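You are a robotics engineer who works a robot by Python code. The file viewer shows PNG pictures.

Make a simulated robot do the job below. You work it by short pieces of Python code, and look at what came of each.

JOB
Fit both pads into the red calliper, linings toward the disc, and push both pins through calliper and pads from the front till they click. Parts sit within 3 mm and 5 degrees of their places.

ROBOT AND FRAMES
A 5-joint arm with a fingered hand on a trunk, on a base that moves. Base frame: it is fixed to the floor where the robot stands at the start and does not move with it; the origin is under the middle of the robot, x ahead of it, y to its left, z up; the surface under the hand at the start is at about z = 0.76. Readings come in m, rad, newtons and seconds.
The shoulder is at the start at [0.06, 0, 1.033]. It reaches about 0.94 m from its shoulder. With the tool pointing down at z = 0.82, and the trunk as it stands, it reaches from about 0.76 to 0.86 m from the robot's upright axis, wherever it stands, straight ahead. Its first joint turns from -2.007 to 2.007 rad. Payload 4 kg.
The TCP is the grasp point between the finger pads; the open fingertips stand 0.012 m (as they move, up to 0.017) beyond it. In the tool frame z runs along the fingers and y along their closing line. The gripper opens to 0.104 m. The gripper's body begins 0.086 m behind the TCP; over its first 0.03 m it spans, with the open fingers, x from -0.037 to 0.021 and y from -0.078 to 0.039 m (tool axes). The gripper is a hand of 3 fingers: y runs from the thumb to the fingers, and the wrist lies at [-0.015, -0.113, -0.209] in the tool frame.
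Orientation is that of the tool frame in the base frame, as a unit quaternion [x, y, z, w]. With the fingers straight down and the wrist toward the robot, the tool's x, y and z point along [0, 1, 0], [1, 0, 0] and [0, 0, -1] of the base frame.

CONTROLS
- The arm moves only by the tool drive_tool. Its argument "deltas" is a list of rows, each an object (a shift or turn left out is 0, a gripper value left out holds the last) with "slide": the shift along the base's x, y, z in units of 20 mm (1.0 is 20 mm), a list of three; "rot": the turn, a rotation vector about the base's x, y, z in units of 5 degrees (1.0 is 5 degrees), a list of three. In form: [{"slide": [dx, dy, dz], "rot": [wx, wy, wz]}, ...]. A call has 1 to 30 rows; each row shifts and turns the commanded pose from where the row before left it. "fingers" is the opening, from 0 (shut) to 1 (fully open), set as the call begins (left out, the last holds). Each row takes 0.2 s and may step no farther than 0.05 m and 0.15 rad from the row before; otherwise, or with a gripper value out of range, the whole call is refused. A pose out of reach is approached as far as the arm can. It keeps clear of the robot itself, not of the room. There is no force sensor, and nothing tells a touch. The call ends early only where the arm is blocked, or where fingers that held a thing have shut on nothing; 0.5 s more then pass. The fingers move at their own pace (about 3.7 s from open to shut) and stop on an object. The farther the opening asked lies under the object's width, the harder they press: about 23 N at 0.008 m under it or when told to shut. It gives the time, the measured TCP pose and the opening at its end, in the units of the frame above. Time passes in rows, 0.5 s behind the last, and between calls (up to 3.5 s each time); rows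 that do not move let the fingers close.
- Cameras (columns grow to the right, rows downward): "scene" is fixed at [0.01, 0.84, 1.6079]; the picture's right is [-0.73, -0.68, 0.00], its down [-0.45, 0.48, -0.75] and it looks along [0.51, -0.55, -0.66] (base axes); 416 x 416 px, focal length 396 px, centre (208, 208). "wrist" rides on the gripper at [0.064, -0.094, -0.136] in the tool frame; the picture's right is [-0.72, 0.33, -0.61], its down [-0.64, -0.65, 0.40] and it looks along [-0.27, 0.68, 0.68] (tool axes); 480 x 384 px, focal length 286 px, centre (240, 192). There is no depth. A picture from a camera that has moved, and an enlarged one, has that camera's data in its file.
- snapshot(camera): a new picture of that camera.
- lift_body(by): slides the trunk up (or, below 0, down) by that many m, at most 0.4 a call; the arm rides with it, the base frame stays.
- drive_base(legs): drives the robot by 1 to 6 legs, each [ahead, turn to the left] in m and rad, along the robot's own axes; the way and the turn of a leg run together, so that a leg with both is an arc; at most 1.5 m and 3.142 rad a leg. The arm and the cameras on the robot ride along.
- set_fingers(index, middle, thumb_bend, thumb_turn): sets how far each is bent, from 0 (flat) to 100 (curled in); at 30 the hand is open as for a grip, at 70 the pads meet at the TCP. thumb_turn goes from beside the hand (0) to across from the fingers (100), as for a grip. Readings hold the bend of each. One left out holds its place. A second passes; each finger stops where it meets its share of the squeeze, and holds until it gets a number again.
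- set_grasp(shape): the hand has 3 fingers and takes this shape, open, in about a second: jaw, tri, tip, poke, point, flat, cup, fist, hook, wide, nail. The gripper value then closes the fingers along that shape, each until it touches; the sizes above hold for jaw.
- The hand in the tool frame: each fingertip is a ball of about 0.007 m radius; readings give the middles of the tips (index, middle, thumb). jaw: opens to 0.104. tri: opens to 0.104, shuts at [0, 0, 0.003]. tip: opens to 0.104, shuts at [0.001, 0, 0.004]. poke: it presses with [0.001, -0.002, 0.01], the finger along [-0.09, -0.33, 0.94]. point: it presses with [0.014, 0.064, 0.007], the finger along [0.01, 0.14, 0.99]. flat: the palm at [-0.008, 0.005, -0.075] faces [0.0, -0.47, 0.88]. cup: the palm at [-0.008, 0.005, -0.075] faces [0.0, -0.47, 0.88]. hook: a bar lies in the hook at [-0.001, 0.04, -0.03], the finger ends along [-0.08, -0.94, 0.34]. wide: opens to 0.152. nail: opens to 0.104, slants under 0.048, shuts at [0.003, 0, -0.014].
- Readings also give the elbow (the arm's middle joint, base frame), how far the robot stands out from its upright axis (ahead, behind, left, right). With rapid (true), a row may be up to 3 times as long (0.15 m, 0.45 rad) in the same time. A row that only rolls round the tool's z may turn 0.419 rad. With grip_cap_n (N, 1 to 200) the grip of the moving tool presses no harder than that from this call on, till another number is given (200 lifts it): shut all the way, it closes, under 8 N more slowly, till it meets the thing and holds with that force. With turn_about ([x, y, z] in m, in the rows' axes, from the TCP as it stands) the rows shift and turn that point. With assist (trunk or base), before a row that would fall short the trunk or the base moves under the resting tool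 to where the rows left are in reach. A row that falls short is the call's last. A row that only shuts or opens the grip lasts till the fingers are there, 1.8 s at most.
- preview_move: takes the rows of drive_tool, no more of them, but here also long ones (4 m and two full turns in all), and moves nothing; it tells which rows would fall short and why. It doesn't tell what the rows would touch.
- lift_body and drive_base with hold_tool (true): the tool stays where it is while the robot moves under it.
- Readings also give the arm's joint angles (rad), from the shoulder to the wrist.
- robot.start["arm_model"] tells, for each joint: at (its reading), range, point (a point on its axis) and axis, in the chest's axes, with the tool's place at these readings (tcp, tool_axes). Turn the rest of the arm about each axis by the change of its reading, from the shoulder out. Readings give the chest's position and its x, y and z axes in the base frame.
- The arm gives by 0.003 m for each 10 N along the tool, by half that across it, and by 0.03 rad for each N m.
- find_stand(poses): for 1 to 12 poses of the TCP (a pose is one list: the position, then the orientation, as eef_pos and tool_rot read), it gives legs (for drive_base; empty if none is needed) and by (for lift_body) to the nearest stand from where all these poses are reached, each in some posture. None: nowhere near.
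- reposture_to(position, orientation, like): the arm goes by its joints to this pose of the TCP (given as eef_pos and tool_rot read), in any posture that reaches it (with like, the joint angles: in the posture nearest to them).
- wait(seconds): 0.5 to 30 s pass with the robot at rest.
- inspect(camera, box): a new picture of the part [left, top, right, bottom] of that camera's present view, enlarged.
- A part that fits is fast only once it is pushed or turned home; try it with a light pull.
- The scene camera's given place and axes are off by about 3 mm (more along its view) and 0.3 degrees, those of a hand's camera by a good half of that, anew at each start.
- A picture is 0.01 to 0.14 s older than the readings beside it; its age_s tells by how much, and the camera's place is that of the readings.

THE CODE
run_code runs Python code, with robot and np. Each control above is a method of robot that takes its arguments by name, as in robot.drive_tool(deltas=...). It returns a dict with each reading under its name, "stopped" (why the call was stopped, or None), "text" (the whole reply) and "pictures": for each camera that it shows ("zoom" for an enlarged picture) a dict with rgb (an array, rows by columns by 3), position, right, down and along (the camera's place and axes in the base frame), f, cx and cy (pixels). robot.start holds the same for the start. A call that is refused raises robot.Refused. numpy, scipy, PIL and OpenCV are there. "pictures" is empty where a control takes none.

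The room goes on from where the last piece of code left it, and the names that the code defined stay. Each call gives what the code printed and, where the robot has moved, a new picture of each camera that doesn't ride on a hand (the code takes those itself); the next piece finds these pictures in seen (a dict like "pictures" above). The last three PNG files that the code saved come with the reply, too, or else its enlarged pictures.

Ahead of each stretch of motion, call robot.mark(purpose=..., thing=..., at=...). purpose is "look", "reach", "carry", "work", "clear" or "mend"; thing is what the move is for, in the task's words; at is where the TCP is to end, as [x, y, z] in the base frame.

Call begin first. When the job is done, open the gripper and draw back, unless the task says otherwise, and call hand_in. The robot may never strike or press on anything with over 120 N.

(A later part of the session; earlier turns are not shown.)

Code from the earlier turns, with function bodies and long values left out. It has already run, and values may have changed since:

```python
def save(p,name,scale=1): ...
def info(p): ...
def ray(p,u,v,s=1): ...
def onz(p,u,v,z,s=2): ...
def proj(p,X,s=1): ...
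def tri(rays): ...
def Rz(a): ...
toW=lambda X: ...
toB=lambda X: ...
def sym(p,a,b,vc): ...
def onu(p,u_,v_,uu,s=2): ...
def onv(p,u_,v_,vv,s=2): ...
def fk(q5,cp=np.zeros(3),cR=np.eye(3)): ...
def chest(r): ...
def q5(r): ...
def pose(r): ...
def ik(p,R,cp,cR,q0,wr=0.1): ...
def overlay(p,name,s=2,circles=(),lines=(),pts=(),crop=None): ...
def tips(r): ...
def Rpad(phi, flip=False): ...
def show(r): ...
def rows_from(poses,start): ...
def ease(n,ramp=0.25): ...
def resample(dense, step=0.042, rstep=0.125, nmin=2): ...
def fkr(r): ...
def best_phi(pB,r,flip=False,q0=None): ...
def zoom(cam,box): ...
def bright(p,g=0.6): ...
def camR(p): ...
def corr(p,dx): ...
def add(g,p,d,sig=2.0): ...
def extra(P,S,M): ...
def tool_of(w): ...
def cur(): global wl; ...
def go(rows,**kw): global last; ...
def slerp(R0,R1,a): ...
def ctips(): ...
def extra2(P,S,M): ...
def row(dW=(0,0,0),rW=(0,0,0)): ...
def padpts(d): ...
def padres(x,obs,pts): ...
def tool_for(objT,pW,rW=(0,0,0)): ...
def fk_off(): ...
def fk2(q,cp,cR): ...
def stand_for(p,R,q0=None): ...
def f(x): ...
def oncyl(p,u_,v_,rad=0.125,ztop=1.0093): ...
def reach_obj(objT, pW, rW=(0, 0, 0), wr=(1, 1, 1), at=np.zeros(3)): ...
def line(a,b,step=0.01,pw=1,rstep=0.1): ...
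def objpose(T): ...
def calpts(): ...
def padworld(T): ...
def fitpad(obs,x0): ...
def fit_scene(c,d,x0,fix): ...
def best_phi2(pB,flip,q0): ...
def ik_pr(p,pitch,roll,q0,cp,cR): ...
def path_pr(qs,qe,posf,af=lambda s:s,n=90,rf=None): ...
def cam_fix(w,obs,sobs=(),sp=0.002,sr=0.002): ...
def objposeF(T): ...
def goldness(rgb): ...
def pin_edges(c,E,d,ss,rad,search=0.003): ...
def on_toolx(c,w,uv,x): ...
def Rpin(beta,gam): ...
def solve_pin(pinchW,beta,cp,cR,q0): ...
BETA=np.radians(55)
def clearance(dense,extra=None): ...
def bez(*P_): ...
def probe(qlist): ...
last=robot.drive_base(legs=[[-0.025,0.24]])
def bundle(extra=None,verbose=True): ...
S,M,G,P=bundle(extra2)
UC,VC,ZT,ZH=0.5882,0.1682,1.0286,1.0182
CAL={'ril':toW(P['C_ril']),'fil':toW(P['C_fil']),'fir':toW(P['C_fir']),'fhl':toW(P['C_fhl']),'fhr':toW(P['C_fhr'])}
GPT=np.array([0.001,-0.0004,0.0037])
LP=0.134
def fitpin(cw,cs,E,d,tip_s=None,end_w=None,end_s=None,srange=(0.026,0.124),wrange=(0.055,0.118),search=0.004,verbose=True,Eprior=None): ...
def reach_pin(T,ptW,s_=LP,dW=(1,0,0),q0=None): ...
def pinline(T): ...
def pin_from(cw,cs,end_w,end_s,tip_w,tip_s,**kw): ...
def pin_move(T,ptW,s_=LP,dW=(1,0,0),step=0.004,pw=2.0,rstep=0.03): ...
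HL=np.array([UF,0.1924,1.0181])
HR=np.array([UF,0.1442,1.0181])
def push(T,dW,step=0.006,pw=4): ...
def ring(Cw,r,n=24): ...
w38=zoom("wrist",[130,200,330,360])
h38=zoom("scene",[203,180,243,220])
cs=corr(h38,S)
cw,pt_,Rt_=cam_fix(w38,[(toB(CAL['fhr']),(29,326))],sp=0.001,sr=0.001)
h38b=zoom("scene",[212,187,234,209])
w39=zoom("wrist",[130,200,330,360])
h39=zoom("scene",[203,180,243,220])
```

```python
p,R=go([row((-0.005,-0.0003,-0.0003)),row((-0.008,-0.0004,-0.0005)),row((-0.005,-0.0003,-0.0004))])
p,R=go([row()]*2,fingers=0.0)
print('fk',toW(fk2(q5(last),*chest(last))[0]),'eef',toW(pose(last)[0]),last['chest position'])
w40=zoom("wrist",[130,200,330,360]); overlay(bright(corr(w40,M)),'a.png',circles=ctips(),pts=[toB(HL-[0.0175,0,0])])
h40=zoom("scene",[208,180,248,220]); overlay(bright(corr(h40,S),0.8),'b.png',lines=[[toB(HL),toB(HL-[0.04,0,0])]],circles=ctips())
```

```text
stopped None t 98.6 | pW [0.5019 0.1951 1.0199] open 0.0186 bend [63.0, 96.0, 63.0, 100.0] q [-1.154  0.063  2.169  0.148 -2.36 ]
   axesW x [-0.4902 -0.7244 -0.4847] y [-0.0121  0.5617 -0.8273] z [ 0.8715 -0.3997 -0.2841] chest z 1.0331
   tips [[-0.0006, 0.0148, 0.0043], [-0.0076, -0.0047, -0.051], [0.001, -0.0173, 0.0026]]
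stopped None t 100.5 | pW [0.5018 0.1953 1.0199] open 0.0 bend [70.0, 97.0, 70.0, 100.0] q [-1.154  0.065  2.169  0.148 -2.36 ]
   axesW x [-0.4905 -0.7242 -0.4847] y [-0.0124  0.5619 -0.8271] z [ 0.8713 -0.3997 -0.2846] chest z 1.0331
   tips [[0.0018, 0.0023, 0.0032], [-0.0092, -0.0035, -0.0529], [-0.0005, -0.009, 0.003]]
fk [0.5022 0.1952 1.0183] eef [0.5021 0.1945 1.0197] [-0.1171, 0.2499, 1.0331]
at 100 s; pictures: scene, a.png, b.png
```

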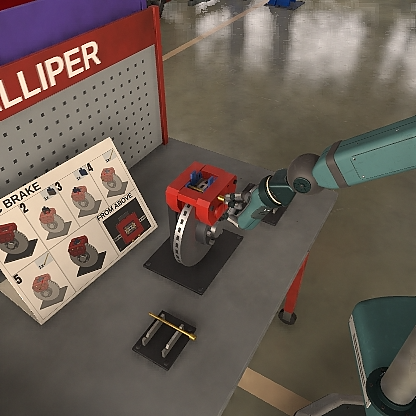

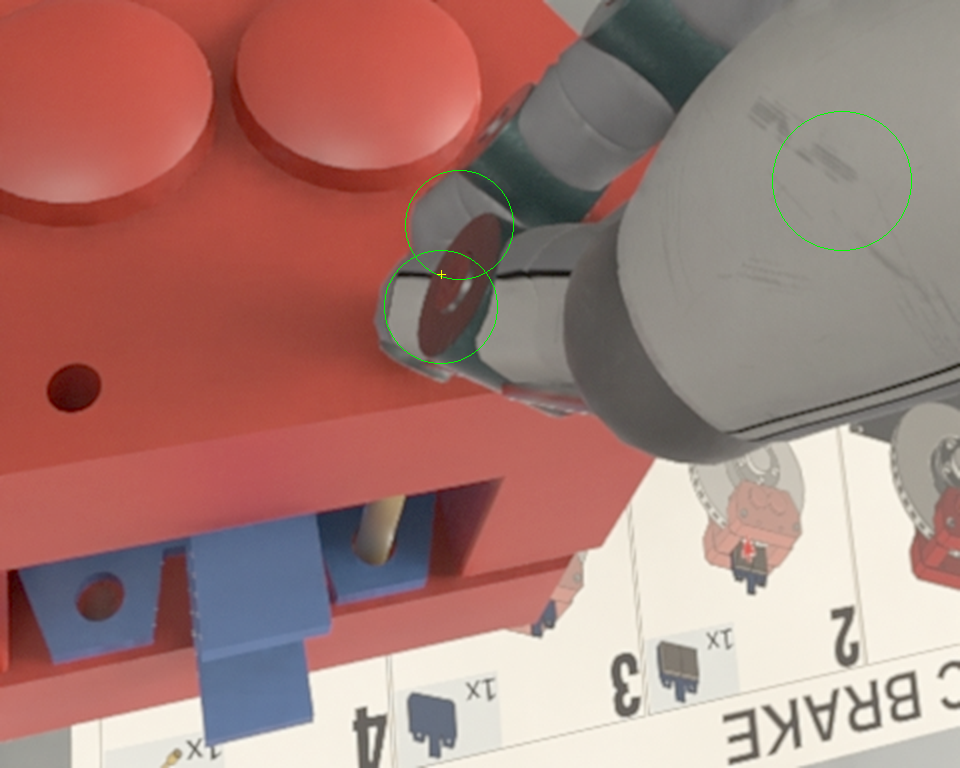

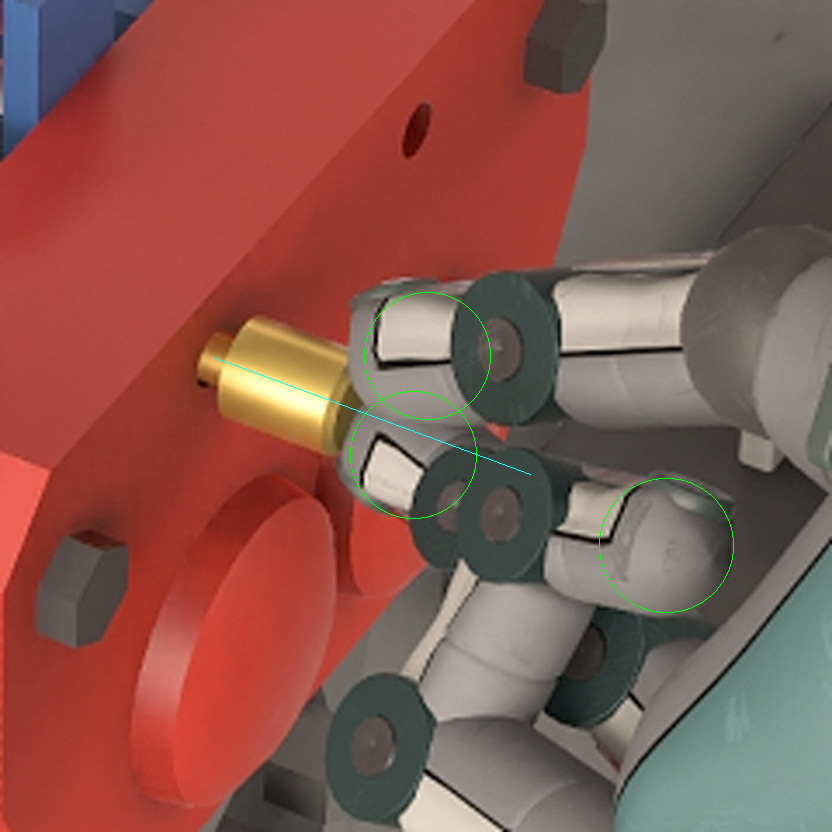

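```python
p,R=go([row((0.0005,0.0002,-0.0014))]+[row((d,0,0)) for d in (0.003,0.003,0.003,0.0025,0.0015)])
print('fk',toW(fk2(q5(last),*chest(last))[0]),'eef',toW(pose(last)[0]),last['chest position'])
h41=zoom("scene",[208,180,248,220]); overlay(bright(corr(h41,S),0.8),'b.png',lines=[ring(HL,0.0055)])
```

```text
stopped None t 102.0 | pW [0.5087 0.1967 1.018 ] open 0.0 bend [70.0, 96.0, 70.0, 100.0] q [-1.154  0.089  2.147  0.148 -2.36 ]
   axesW x [-0.4903 -0.723  -0.4867] y [-0.0108  0.5634 -0.8261] z [ 0.8715 -0.3998 -0.284 ] chest z 1.0323
   tips [[0.0021, 0.0011, 0.0031], [-0.0091, -0.0044, -0.0523], [-0.0005, -0.009, 0.003]]
fk [0.5071 0.1962 1.0161] eef [0.5074 0.195  1.0192] [-0.1197, 0.2502, 1.0323]
at 102 s; pictures: scene, b.png
```

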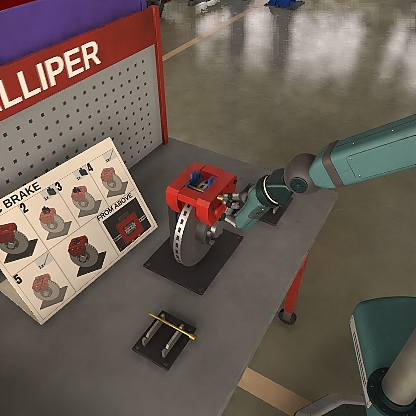

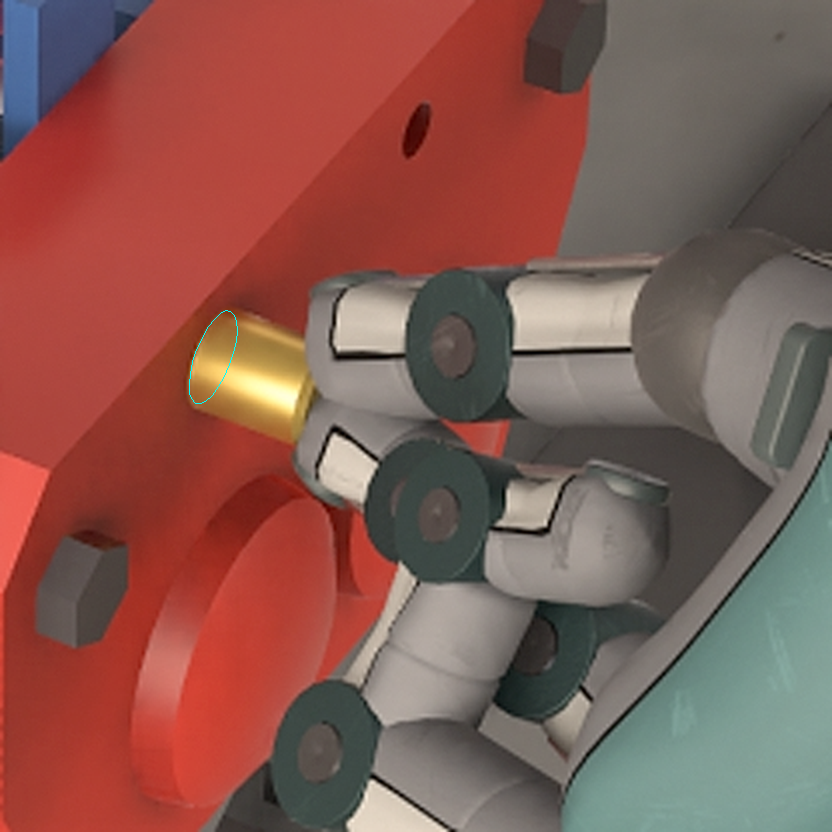

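```python
p,R=go([row((-0.005,0,0)),row((-0.003,0,0))])
h42=zoom("scene",[208,180,248,220]); overlay(bright(corr(h42,S),0.8),'a.png',lines=[ring(HL,0.0055)])
p,R=go([row()]*4+[row((d,0,0)) for d in (0.003,0.004,0.0025)],fingers=0.17,grip_cap_n=4)
h43=zoom("scene",[208,180,248,220]); overlay(bright(corr(h43,S),0.8),'b.png',lines=[ring(HL,0.0055)])
w43=zoom("wrist",[130,200,330,360]); overlay(bright(corr(w43,M)),'c.png',circles=ctips())
```

```text
stopped None t 102.9 | pW [0.5063 0.1956 1.019 ] open 0.0 bend [70.0, 96.0, 70.0, 100.0] q [-1.154  0.077  2.161  0.143 -2.36 ]
   axesW x [-0.4883 -0.7245 -0.4864] y [-0.0088  0.5615 -0.8274] z [ 0.8726 -0.3997 -0.2805] chest z 1.0327
   tips [[0.0023, 0.0021, 0.0036], [-0.0091, -0.0044, -0.0523], [0.0005, -0.008, 0.0044]]
stopped None t 105.2 | pW [0.5165 0.1954 1.0193] open 0.0184 bend [63.0, 93.0, 63.0, 100.0] q [-1.154  0.103  2.124  0.154 -2.36 ]
   axesW x [-0.4898 -0.7235 -0.4865] y [-0.01    0.5626 -0.8267] z [ 0.8718 -0.4    -0.2828] chest z 1.0328
   tips [[0.0, 0.0147, 0.0037], [-0.0093, -0.0028, -0.0466], [-0.0007, -0.0163, 0.0028]]
at 105 s; pictures: scene, a.png, b.png, c.png
```

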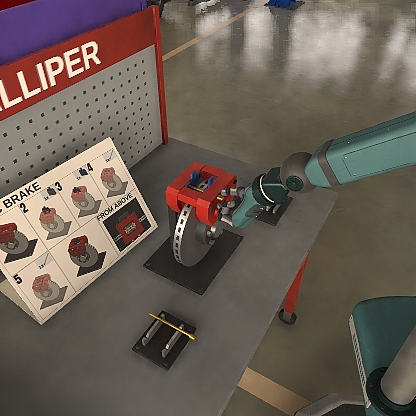

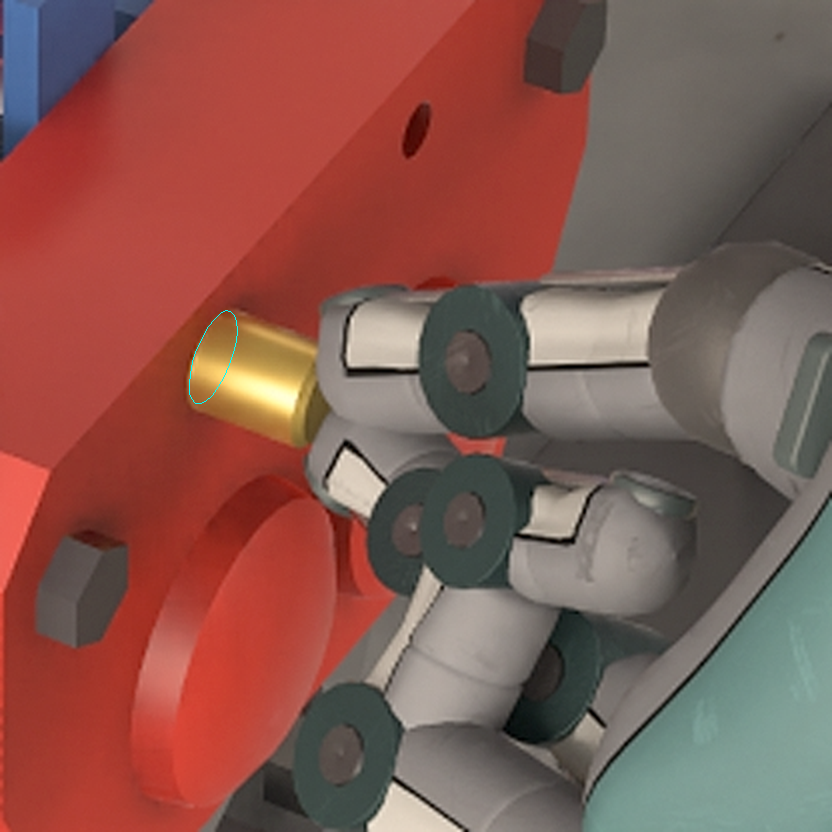

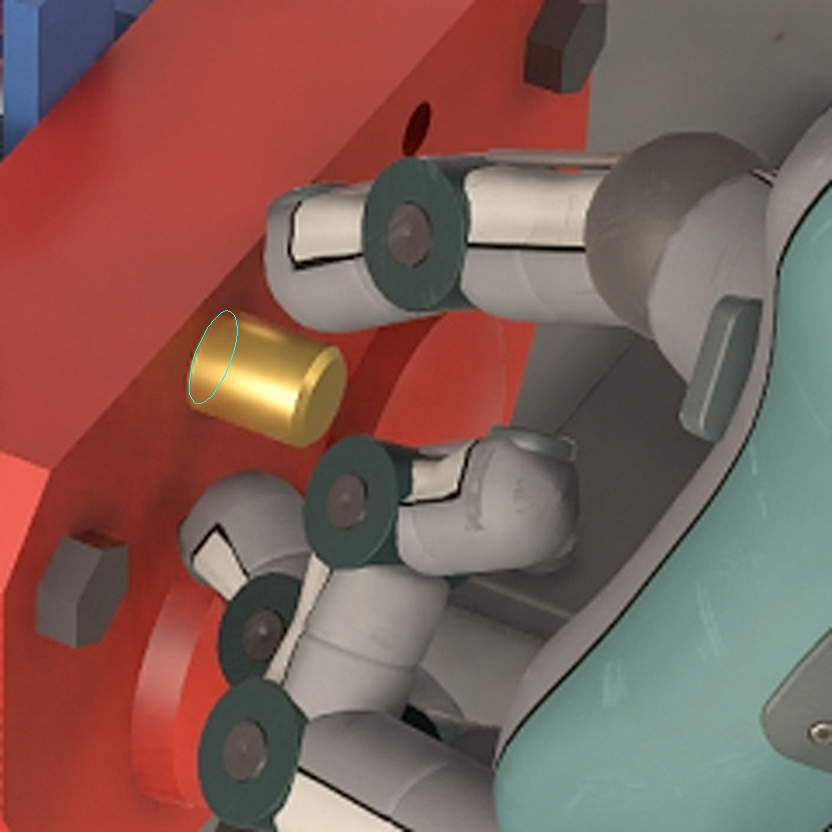

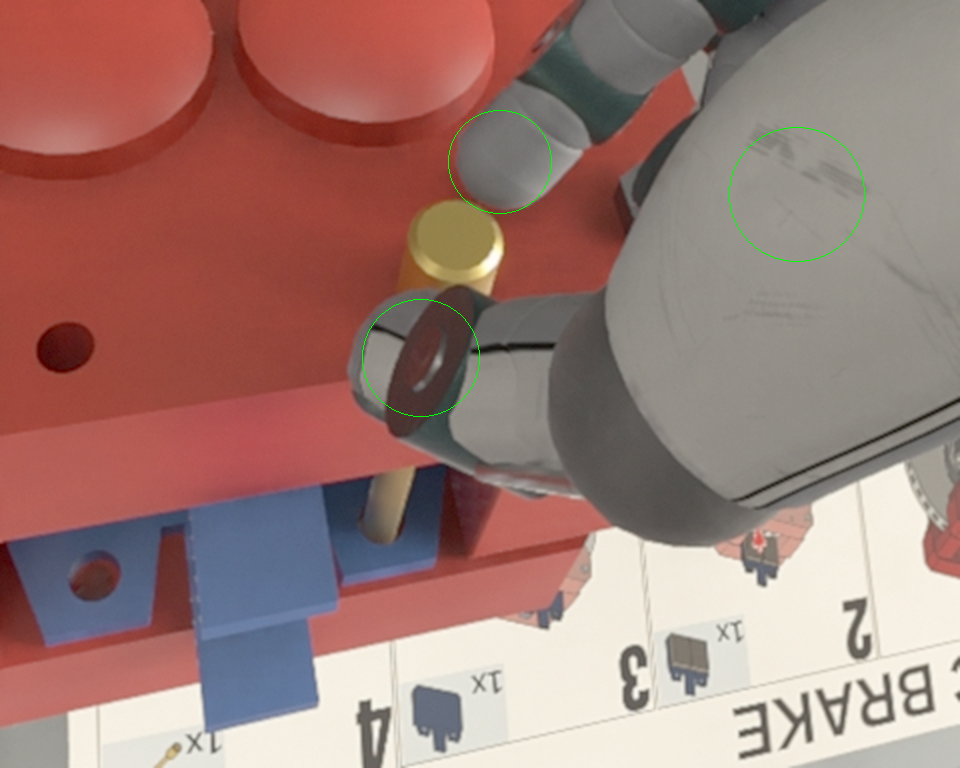

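```python
p,R=go([row((0.001,0,0)),row()],fingers=0.0,grip_cap_n=4)
h44=zoom("scene",[208,180,248,220]); overlay(bright(corr(h44,S),0.8),'a.png',lines=[ring(HL,0.0055)]); print(last['chest position'])
p,R=go([row((-0.002,0,0)),row((-0.0025,0,0))]); print(last['chest position'])
h45=zoom("scene",[208,180,248,220]); overlay(bright(corr(h45,S),0.8),'b.png',lines=[ring(HL,0.0055)])
```

```text
stopped None t 106.1 | pW [0.5167 0.195  1.0193] open 0.0088 bend [67.0, 93.0, 66.0, 100.0] q [-1.154  0.106  2.124  0.15  -2.36 ]
   axesW x [-0.4904 -0.7234 -0.4861] y [-0.0102  0.5625 -0.8268] z [ 0.8715 -0.4005 -0.2832] chest z 1.0327
   tips [[0.0008, 0.0106, 0.0038], [-0.0093, -0.0034, -0.0475], [0.0002, -0.0138, 0.0025]]
[-0.1168, 0.2514, 1.0327]
stopped None t 106.8 | pW [0.5133 0.1949 1.019 ] open 0.0088 bend [67.0, 97.0, 67.0, 100.0] q [-1.154  0.096  2.136  0.148 -2.361]
   axesW x [-0.4909 -0.7239 -0.4848] y [-0.0113  0.5617 -0.8272] z [ 0.8712 -0.4006 -0.2839] chest z 1.0327
   tips [[0.0008, 0.0106, 0.0038], [-0.0093, -0.0026, -0.053], [-0.0013, -0.0128, 0.0033]]
[-0.1166, 0.2514, 1.0327]
at 107 s; pictures: scene, a.png, b.png
```

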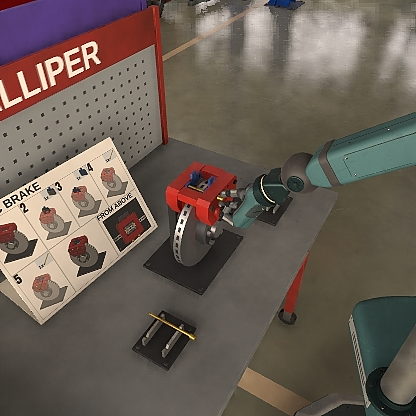

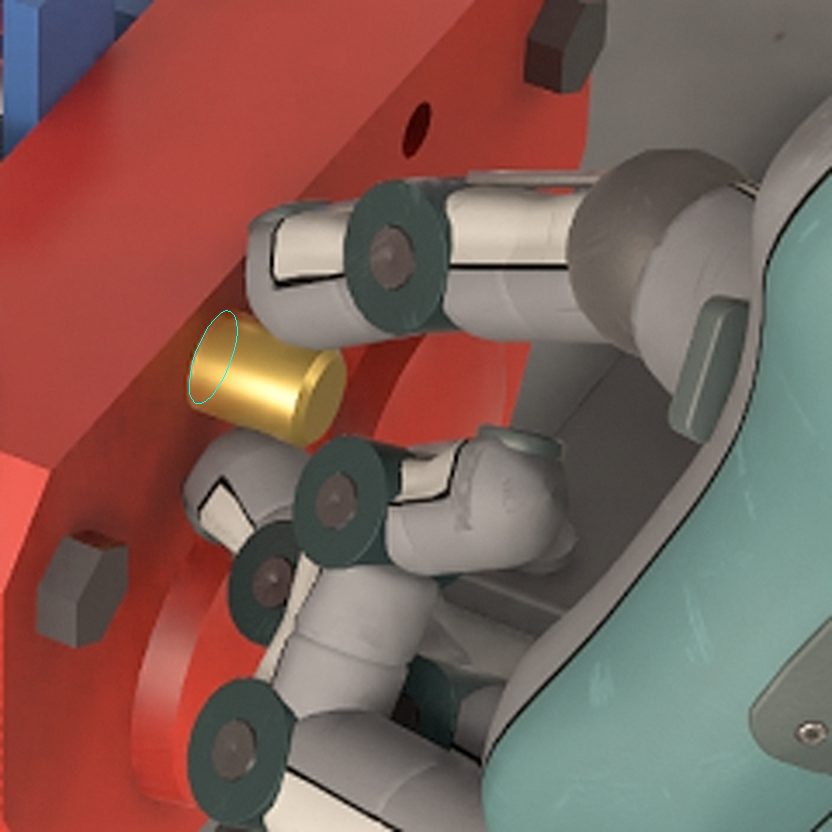

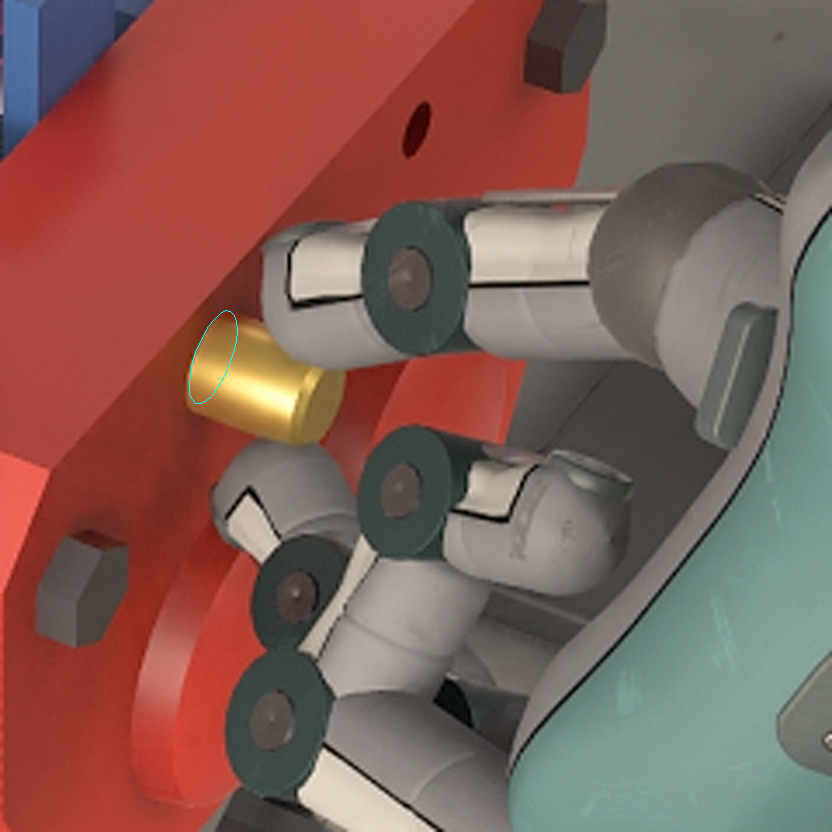

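```python
p,R=go([row(),row(),row((-0.002,0,0)),row((-0.003,0,0)),row((-0.005,0,0)),row((-0.006,0,0))]); print(last['chest position'])
h46=zoom("scene",[208,180,248,220]); overlay(bright(corr(h46,S),0.8),'b.png',lines=[ring(HL,0.0055)])
h47=zoom("scene",[132,303,200,371]); overlay(bright(corr(h47,S),0.8),'c.png',pts=[P['K_eR']])
```

```text
stopped stopped in row 6: the held thing left the tool; the commanded pose is now the measured one t 108.7 | pW [0.4981 0.1964 1.0165] open 0.0003 bend [67.0, 93.0, 70.0, 100.0] q [-1.154  0.058  2.189  0.136 -2.36 ]
   axesW x [-0.4901 -0.7238 -0.4858] y [-0.0112  0.5625 -0.8267] z [ 0.8716 -0.3997 -0.2838] chest z 1.0327
   tips [[0.0018, 0.0059, 0.0043], [-0.0095, -0.0037, -0.0473], [0.0003, -0.0063, 0.0026]]
    ['stopped in row 6: the held thing left the tool; the commanded pose is now the measured one']
[-0.1168, 0.2513, 1.0327]
at 109 s; pictures: scene, b.png, c.png
```

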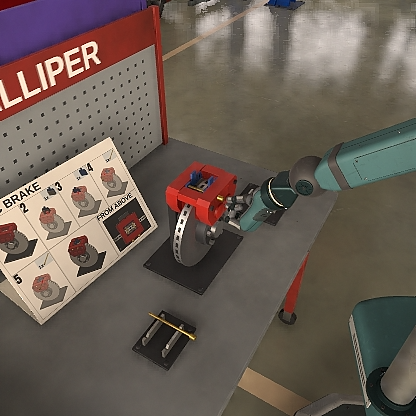

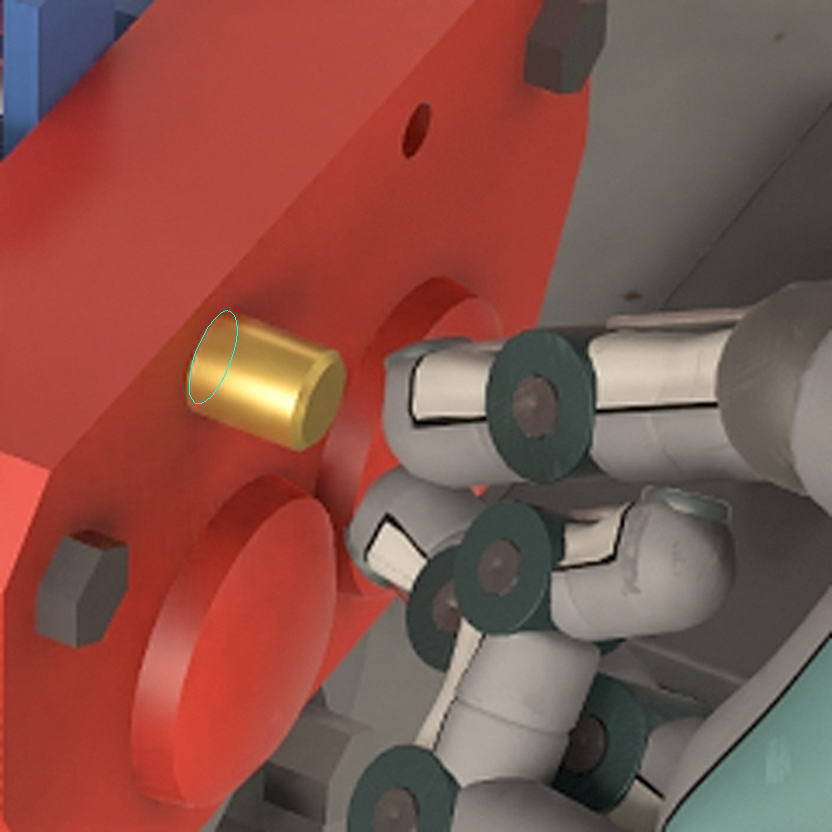

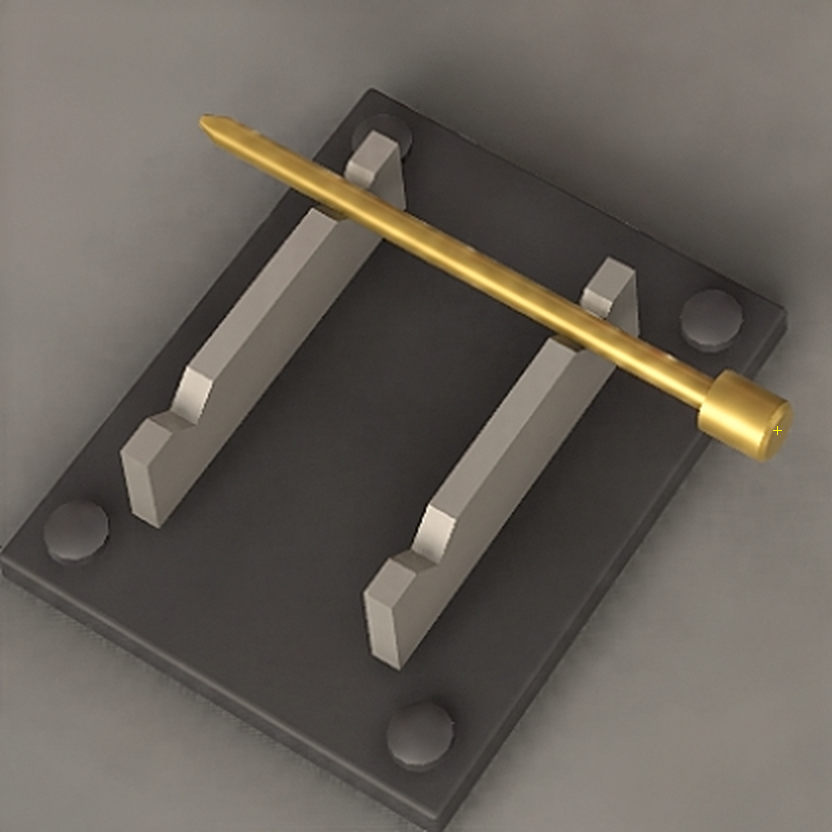

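```python
cp,cR=chest(last); qs=q5(last); ps_,_=fk2(qs,cp,cR)
tgt=toW(P['K_eR'])+[0.006,0,0]
qg,g,e=solve_pin(tgt+[-0.001,0,0.001],BETA,cp,cR,[-1.6,0.6,2.1,-0.5,-1.6]); print(qg,np.degrees(g)); pa,_=fk2(qg,cp,cR)
dense,Qs=path_pr(qs,qg,bez(ps_,toB([0.44,0.22,1.02]),toB([0.445,0.41,0.96]),toB([0.462,0.413,0.86]),pa),lambda s:min(1,s/0.85)); print(Qs.min(0),Qs.max(0)); print(clearance(dense)[::6],clearance(dense)[-1])
ps=resample(dense[:80],step=0.034)+resample(dense[79:],step=0.011)
rows=rows_from(ps,dense[0]); print(len(rows),[round(np.linalg.norm(r_['slide'])*20) for r_ in rows])
pv=robot.preview_move(deltas=rows); print(pv['text'])
if pv['text'].startswith('every'):
    robot.mark(purpose="reach",thing="second pin",at=pa.tolist())
    p,R=go(rows,fingers=0.21,grip_cap_n=18); print('pinch',toW(p+R@GPT),tgt)
    w48=zoom("wrist",[130,170,330,330]); overlay(bright(corr(w48,M)),'a.png',circles=ctips(),pts=[P['K_eR'],toB(tgt),P['K_nl'],P['K_nr']])
    h48=zoom("scene",[170,310,220,360]); overlay(bright(corr(h48,S),0.8),'b.png',circles=ctips(),pts=[P['K_eR'],toB(tgt)])
```

```text
[-1.5745  0.6134  2.2179 -0.5014 -1.6714] 28.18151609555542
[-1.5745 -0.0092  2.189  -0.5014 -2.36  ] [-1.154   0.6134  2.3337  0.136  -1.6714]
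[0.0165 0.0307 0.0415 0.0497 0.0573 0.0709 0.0878 0.1053 0.1216 0.1098 0.0896 0.0689 0.0482 0.0282 0.0126] 0.011067478919506601
16 [12, 21, 29, 33, 33, 33, 33, 33, 33, 29, 21, 12, 6, 10, 10, 6]
every row is in reach
fingertips at the last pose, as now bent (base frame): [[0.363, 0.51, 0.788], [0.325, 0.511, 0.826], [0.364, 0.501, 0.795]]
stopped None t 112.4 | pW [0.4632 0.4139 0.7958] open 0.0195 bend [61.0, 93.0, 62.0, 100.0] q [-1.574  0.604  2.222 -0.499 -1.669]
   axesW x [-0.572  -0.3838 -0.7249] y [ 0.0029  0.8828 -0.4697] z [ 0.8203 -0.2708 -0.5038] chest z 1.0327
   tips [[-0.0001, 0.0176, 0.0037], [-0.0091, -0.0022, -0.0472], [0.0003, -0.0188, 0.0028]]
pinch [0.4657 0.4122 0.7934] [0.4671 0.4139 0.7878]
at 112 s; pictures: scene, a.png, b.png
```

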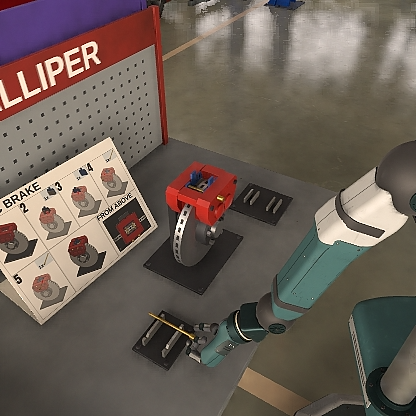

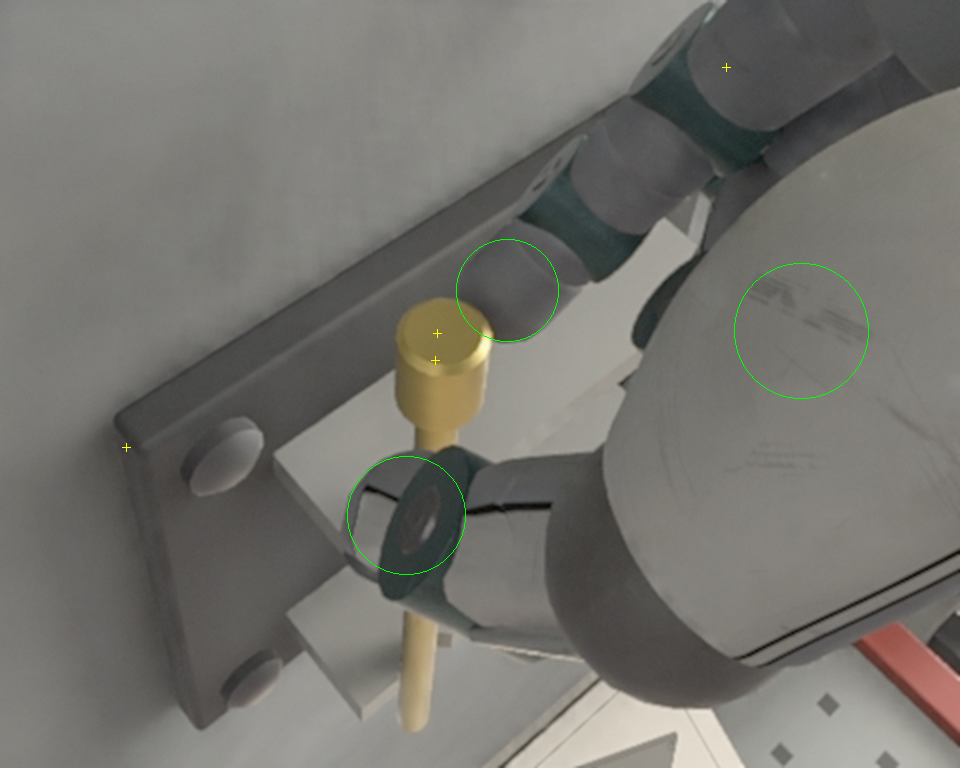

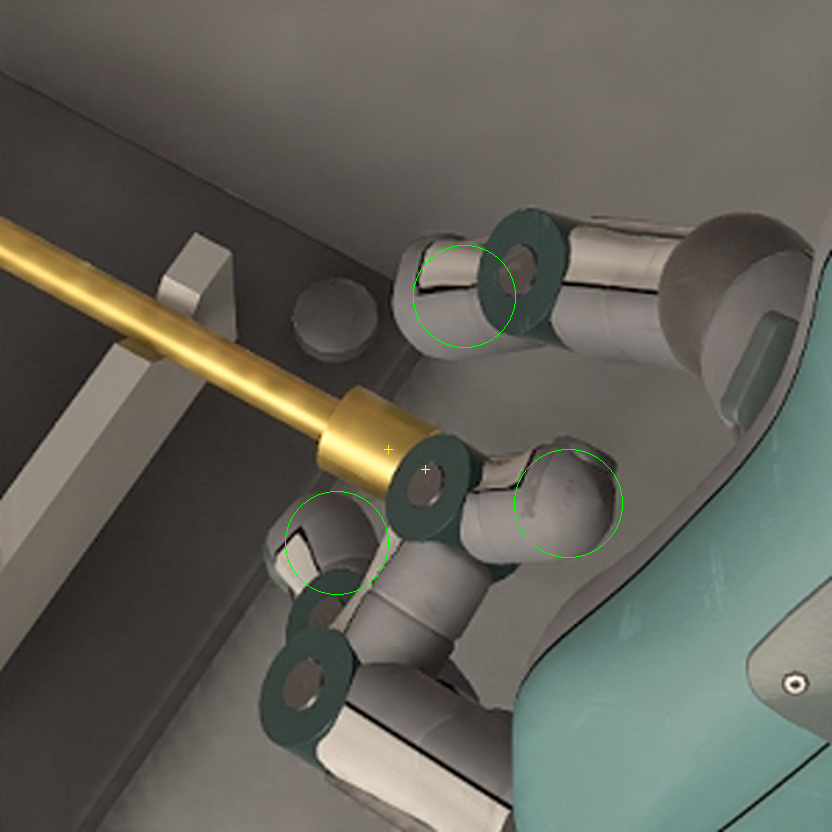

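```python
cs=corr(h48,S); ft=last['fingertips']
c,pt_,Rt_=cam_fix(w48,[(P['K_eR'],(444,332)),(P['K_nr'],(135,447))],[(cs,ft[0],(326,543)),(cs,ft[2],(455,297)),(cs,ft[1],(562,503))],sr=0.001)
now=toW(pt_+Rt_@GPT); dlt=tgt+[0,0,-0.0003]-now; print(now,dlt)
assert np.linalg.norm(dlt)<0.009
p,R=go([row(dlt*0.6),row(dlt*0.4)])
w49=zoom("wrist",[130,190,340,358]); overlay(bright(corr(w49,M)),'c.png',circles=ctips())
p,R=go([row()]*4,fingers=0.0,grip_cap_n=18)
w50=zoom("wrist",[130,190,340,358]); overlay(bright(corr(w50,M)),'a.png',circles=ctips())
h50=zoom("scene",[140,290,215,365]); overlay(bright(corr(h50,S),0.8),'b.png')
```

```text
cam fix [-0.0012  0.0003  0.0016 -0.0001  0.0001 -0.0001] rms 0.6836561353123494 tool [0.4647 0.4138 0.7945] read [0.4632 0.4139 0.7958]
[0.4672 0.412  0.7921] [-0.0001  0.0019 -0.0046]
stopped None t 113.2 | pW [0.463  0.4166 0.7906] open 0.0195 bend [61.0, 93.0, 62.0, 100.0] q [-1.578  0.621  2.215 -0.51  -1.667]
   axesW x [-0.5717 -0.3846 -0.7248] y [ 0.0007  0.8831 -0.4692] z [ 0.8205 -0.2687 -0.5046] chest z 1.0328
   tips [[-0.0001, 0.0176, 0.0037], [-0.0091, -0.0022, -0.0472], [0.0003, -0.0188, 0.0028]]
stopped None t 115.0 | pW [0.4631 0.4164 0.7907] open 0.0068 bend [69.0, 100.0, 66.0, 100.0] q [-1.578  0.62   2.215 -0.51  -1.667]
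   axesW x [-0.5715 -0.3844 -0.725 ] y [ 0.0011  0.8831 -0.4691] z [ 0.8206 -0.2689 -0.5043] chest z 1.0327
   tips [[0.002, 0.0078, 0.0039], [-0.0096, -0.0031, -0.0569], [-0.0004, -0.0112, 0.0022]]
at 115 s; pictures: scene, c.png, a.png, b.png
```

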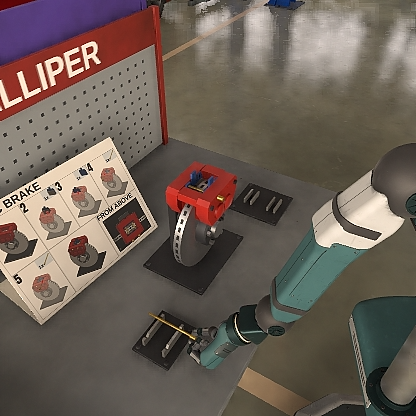

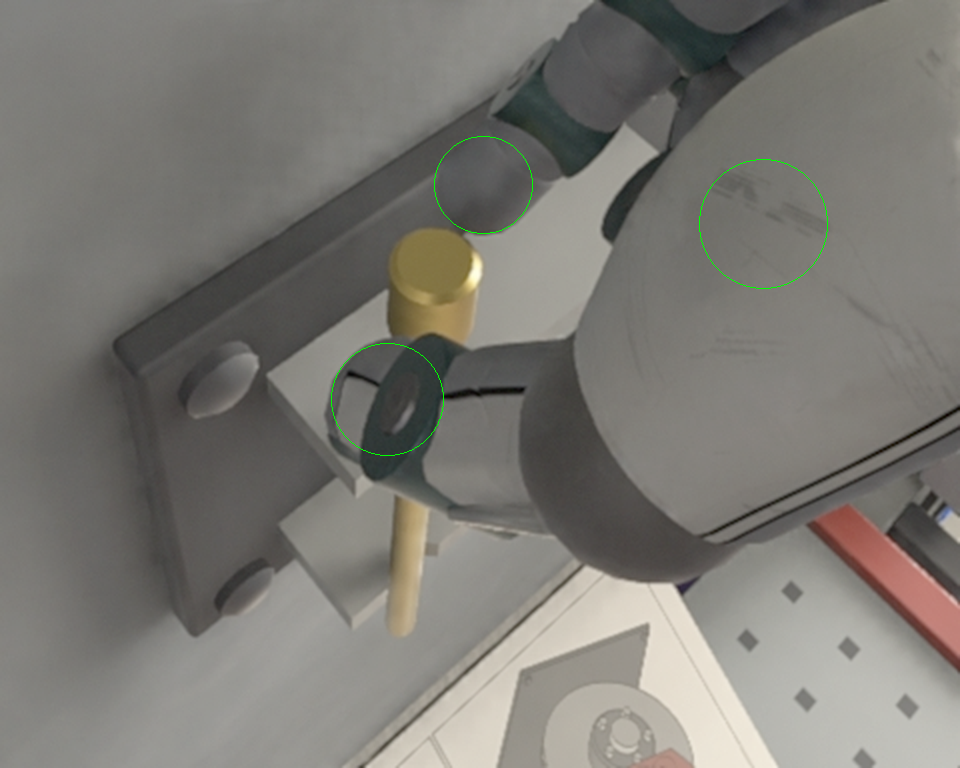

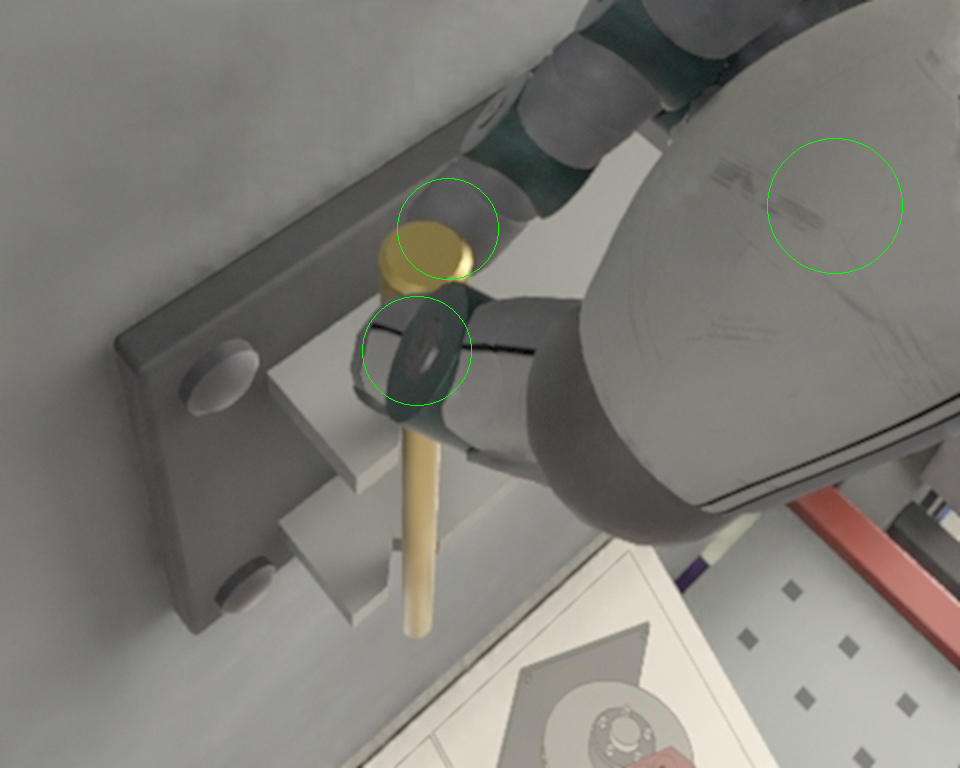

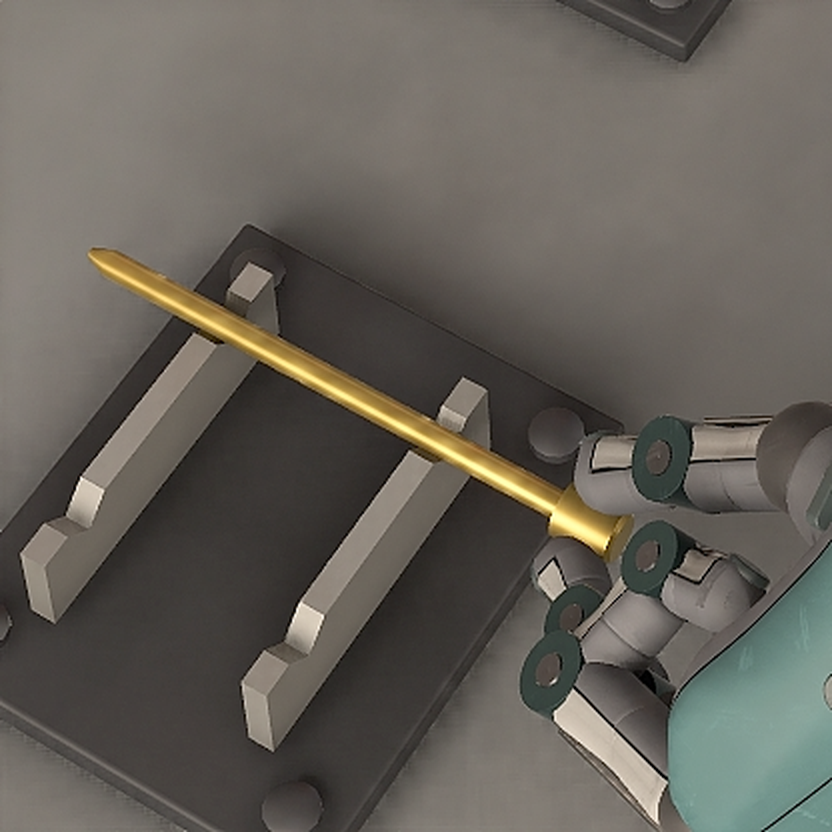

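```python
robot.mark(purpose="carry",thing="second pin",at=toB([0.399,HR[1]+0.004,ZH+0.003]).tolist())
p,R=go([row((0,0,0.004)),row((0,0,0.008))]+[row((-0.15*d,-0.15*d,d)) for d in (0.012,0.014,0.014,0.011,0.006)])
w51=zoom("wrist",[130,190,340,358]); overlay(bright(corr(w51,M)),'a.png',circles=ctips())
h51=zoom("scene",[138,270,213,345]); overlay(bright(corr(h51,S),0.8),'b.png')
```

```text
stopped None t 117.0 | pW [0.4537 0.4068 0.8558] open 0.0068 bend [69.0, 100.0, 66.0, 100.0] q [-1.569  0.41   2.278 -0.36  -1.672]
   axesW x [-0.5746 -0.3846 -0.7224] y [ 0.0055  0.8809 -0.4733] z [ 0.8184 -0.2759 -0.5041] chest z 1.0327
   tips [[0.002, 0.0078, 0.0039], [-0.0093, -0.0023, -0.0599], [0.0005, -0.0119, 0.0024]]
at 117 s; pictures: scene, a.png, b.png
```

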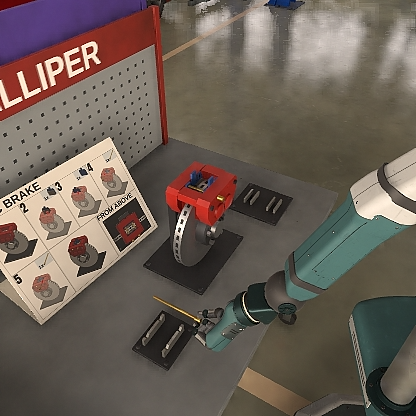

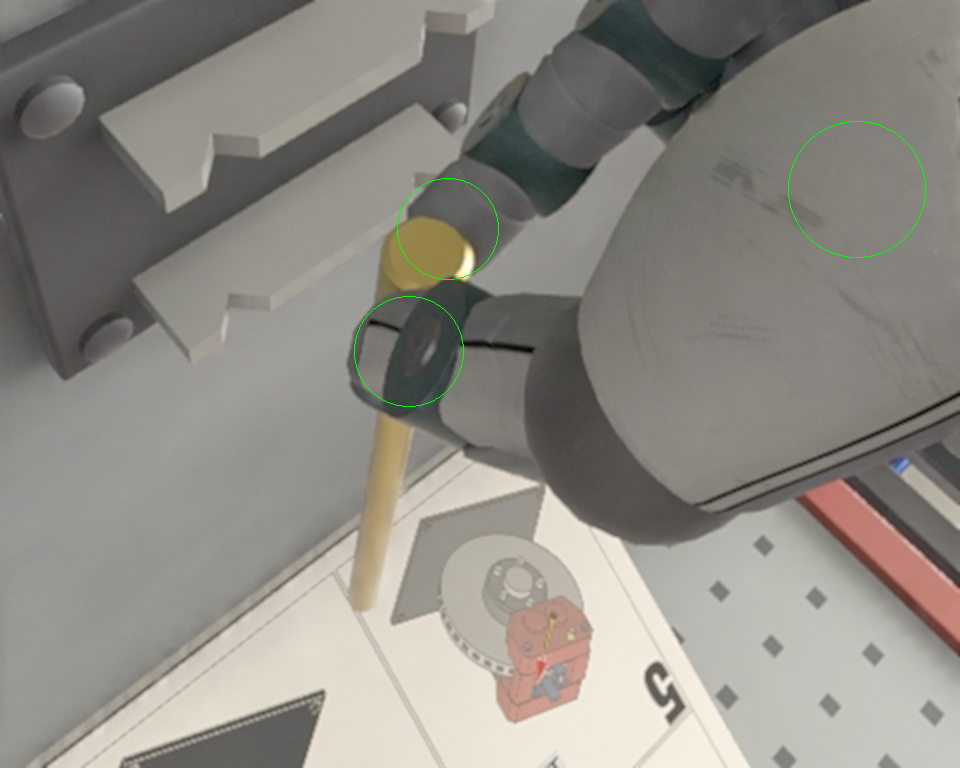

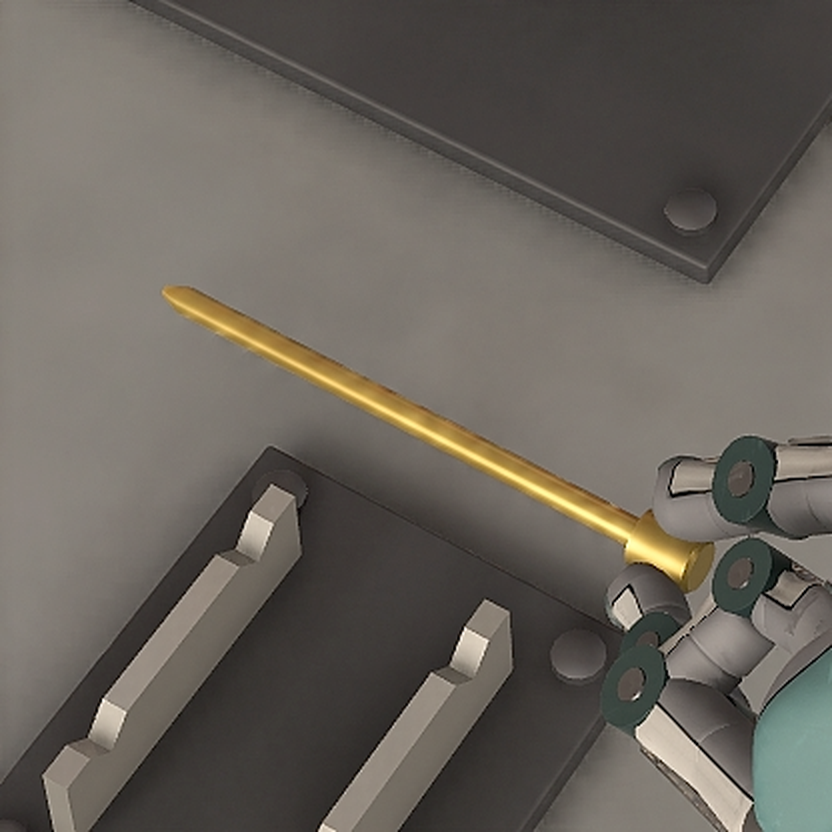

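```python
pinT=pin_from(corr(w51,M),corr(h51,S),(429,250),(700,568),(363,603),(164,293)); print(pinT)
cp,cR=chest(last)
qt=reach_pin(pinT,HR+[-0.009,0.001,0.003],q0=[-1.1,-0.2,2.4,0.2,-2.4]); qs=q5(last); ps_,_=fk2(qs,cp,cR); pa,_=fk2(qt,cp,cR); print(qt,toW(pa),toW(tool_of(wl)[0]-ps_))
dense,Qs=path_pr(qs,qt,bez(ps_,toB([0.415,0.38,1.0]),toB([0.395,0.24,1.08]),toB([0.397,0.16,1.06]),pa)); print(Qs.min(0),Qs.max(0))
tipsW=np.array([toW(p+R@(pinT[0]+pinT[1]*LP)) for p,R in dense]); print(tipsW[44::4],tipsW[-1]); print(clearance(dense).min())
rows=rows_from(resample(dense,step=0.024,rstep=0.08),dense[0]); print(len(rows))
pv=robot.preview_move(deltas=rows); print(pv['text'])
```

```text
tri [0.4509 0.4051 0.8521] 0.00029 [0.5845 0.4011 0.8449] 0.00022 0.13377306323695382
pin end [0.4508 0.4049 0.8523] tip [0.5845 0.4006 0.8453] yaw,pitch [-1.8301 -2.9688] n 9 14 rms 0.45
(array([ 0.0049,  0.    , -0.0001]), array([-0.5239,  0.0019,  0.8518]))
[-1.0491 -0.2595  2.4836  0.165  -2.4505] [0.3909 0.1503 1.0231] [-0.0012 -0.0016  0.0001]
[-1.569  -0.2999  2.278  -0.36   -2.4505] [-1.0491  0.41    2.4836  0.2486 -1.672 ]
[[0.5356 0.2563 1.0353]
 [0.5334 0.2395 1.0414]
 [0.5315 0.2235 1.0459]
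 [0.5299 0.2085 1.0487]
 [0.5285 0.1947 1.0498]
 [0.5274 0.1823 1.0495]
 [0.5264 0.1716 1.0478]
 [0.5256 0.1626 1.0448]
 [0.5249 0.1555 1.0407]
 [0.5241 0.1505 1.0355]
 [0.5234 0.1475 1.0295]
 [0.5225 0.1467 1.0228]] [0.5222 0.1468 1.021 ]
0.056752378044273244
20
every row is in reach
fingertips at the last pose, as now bent (base frame): [[0.35, 0.233, 1.017], [0.296, 0.253, 1.047], [0.35, 0.225, 1.035]]
at 117 s; pictures: scene
```

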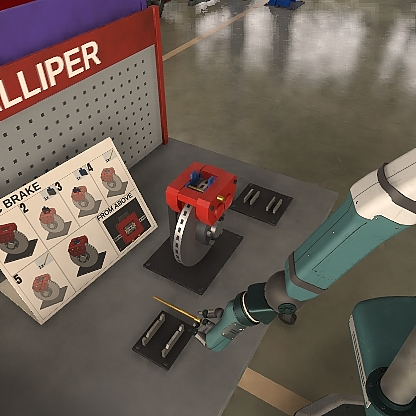

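```python
dense,Qs=path_pr(qs,qt,bez(ps_,toB([0.412,0.39,1.02]),toB([0.397,0.25,1.075]),toB([0.394,0.16,1.055]),pa)); print(Qs.min(0),Qs.max(0))
rows=rows_from(resample(dense,step=0.024,rstep=0.08),dense[0])
pv=robot.preview_move(deltas=rows); print(pv['text'][:60]); assert pv['text'].startswith('every')
p,R=go(rows)
w52=zoom("wrist",[130,215,330,375]); overlay(bright(corr(w52,M)),'a.png',pts=[toB(v) for v in CAL.values()]+pinline(pinT)[0])
h52=zoom("scene",[215,165,295,245]); overlay(bright(corr(h52,S),0.8),'b.png',pts=pinline(pinT)[0])
```

```text
[-1.5692 -0.3003  2.278  -0.36   -2.4505] [-1.0491  0.41    2.4836  0.2429 -1.672 ]
every row is in reach
fingertips at the last pose, as now be
stopped None t 121.5 | pW [0.3906 0.1501 1.0264] open 0.007 bend [69.0, 100.0, 66.0, 100.0] q [-1.051 -0.262  2.478  0.176 -2.452]
   axesW x [-0.5206 -0.7352 -0.4342] y [-0.002   0.5096 -0.8604] z [ 0.8538 -0.447  -0.2668] chest z 1.0328
   tips [[0.002, 0.0078, 0.0039], [-0.0093, -0.0023, -0.0599], [0.0034, -0.0114, 0.0011]]
at 122 s; pictures: scene, a.png, b.png
```

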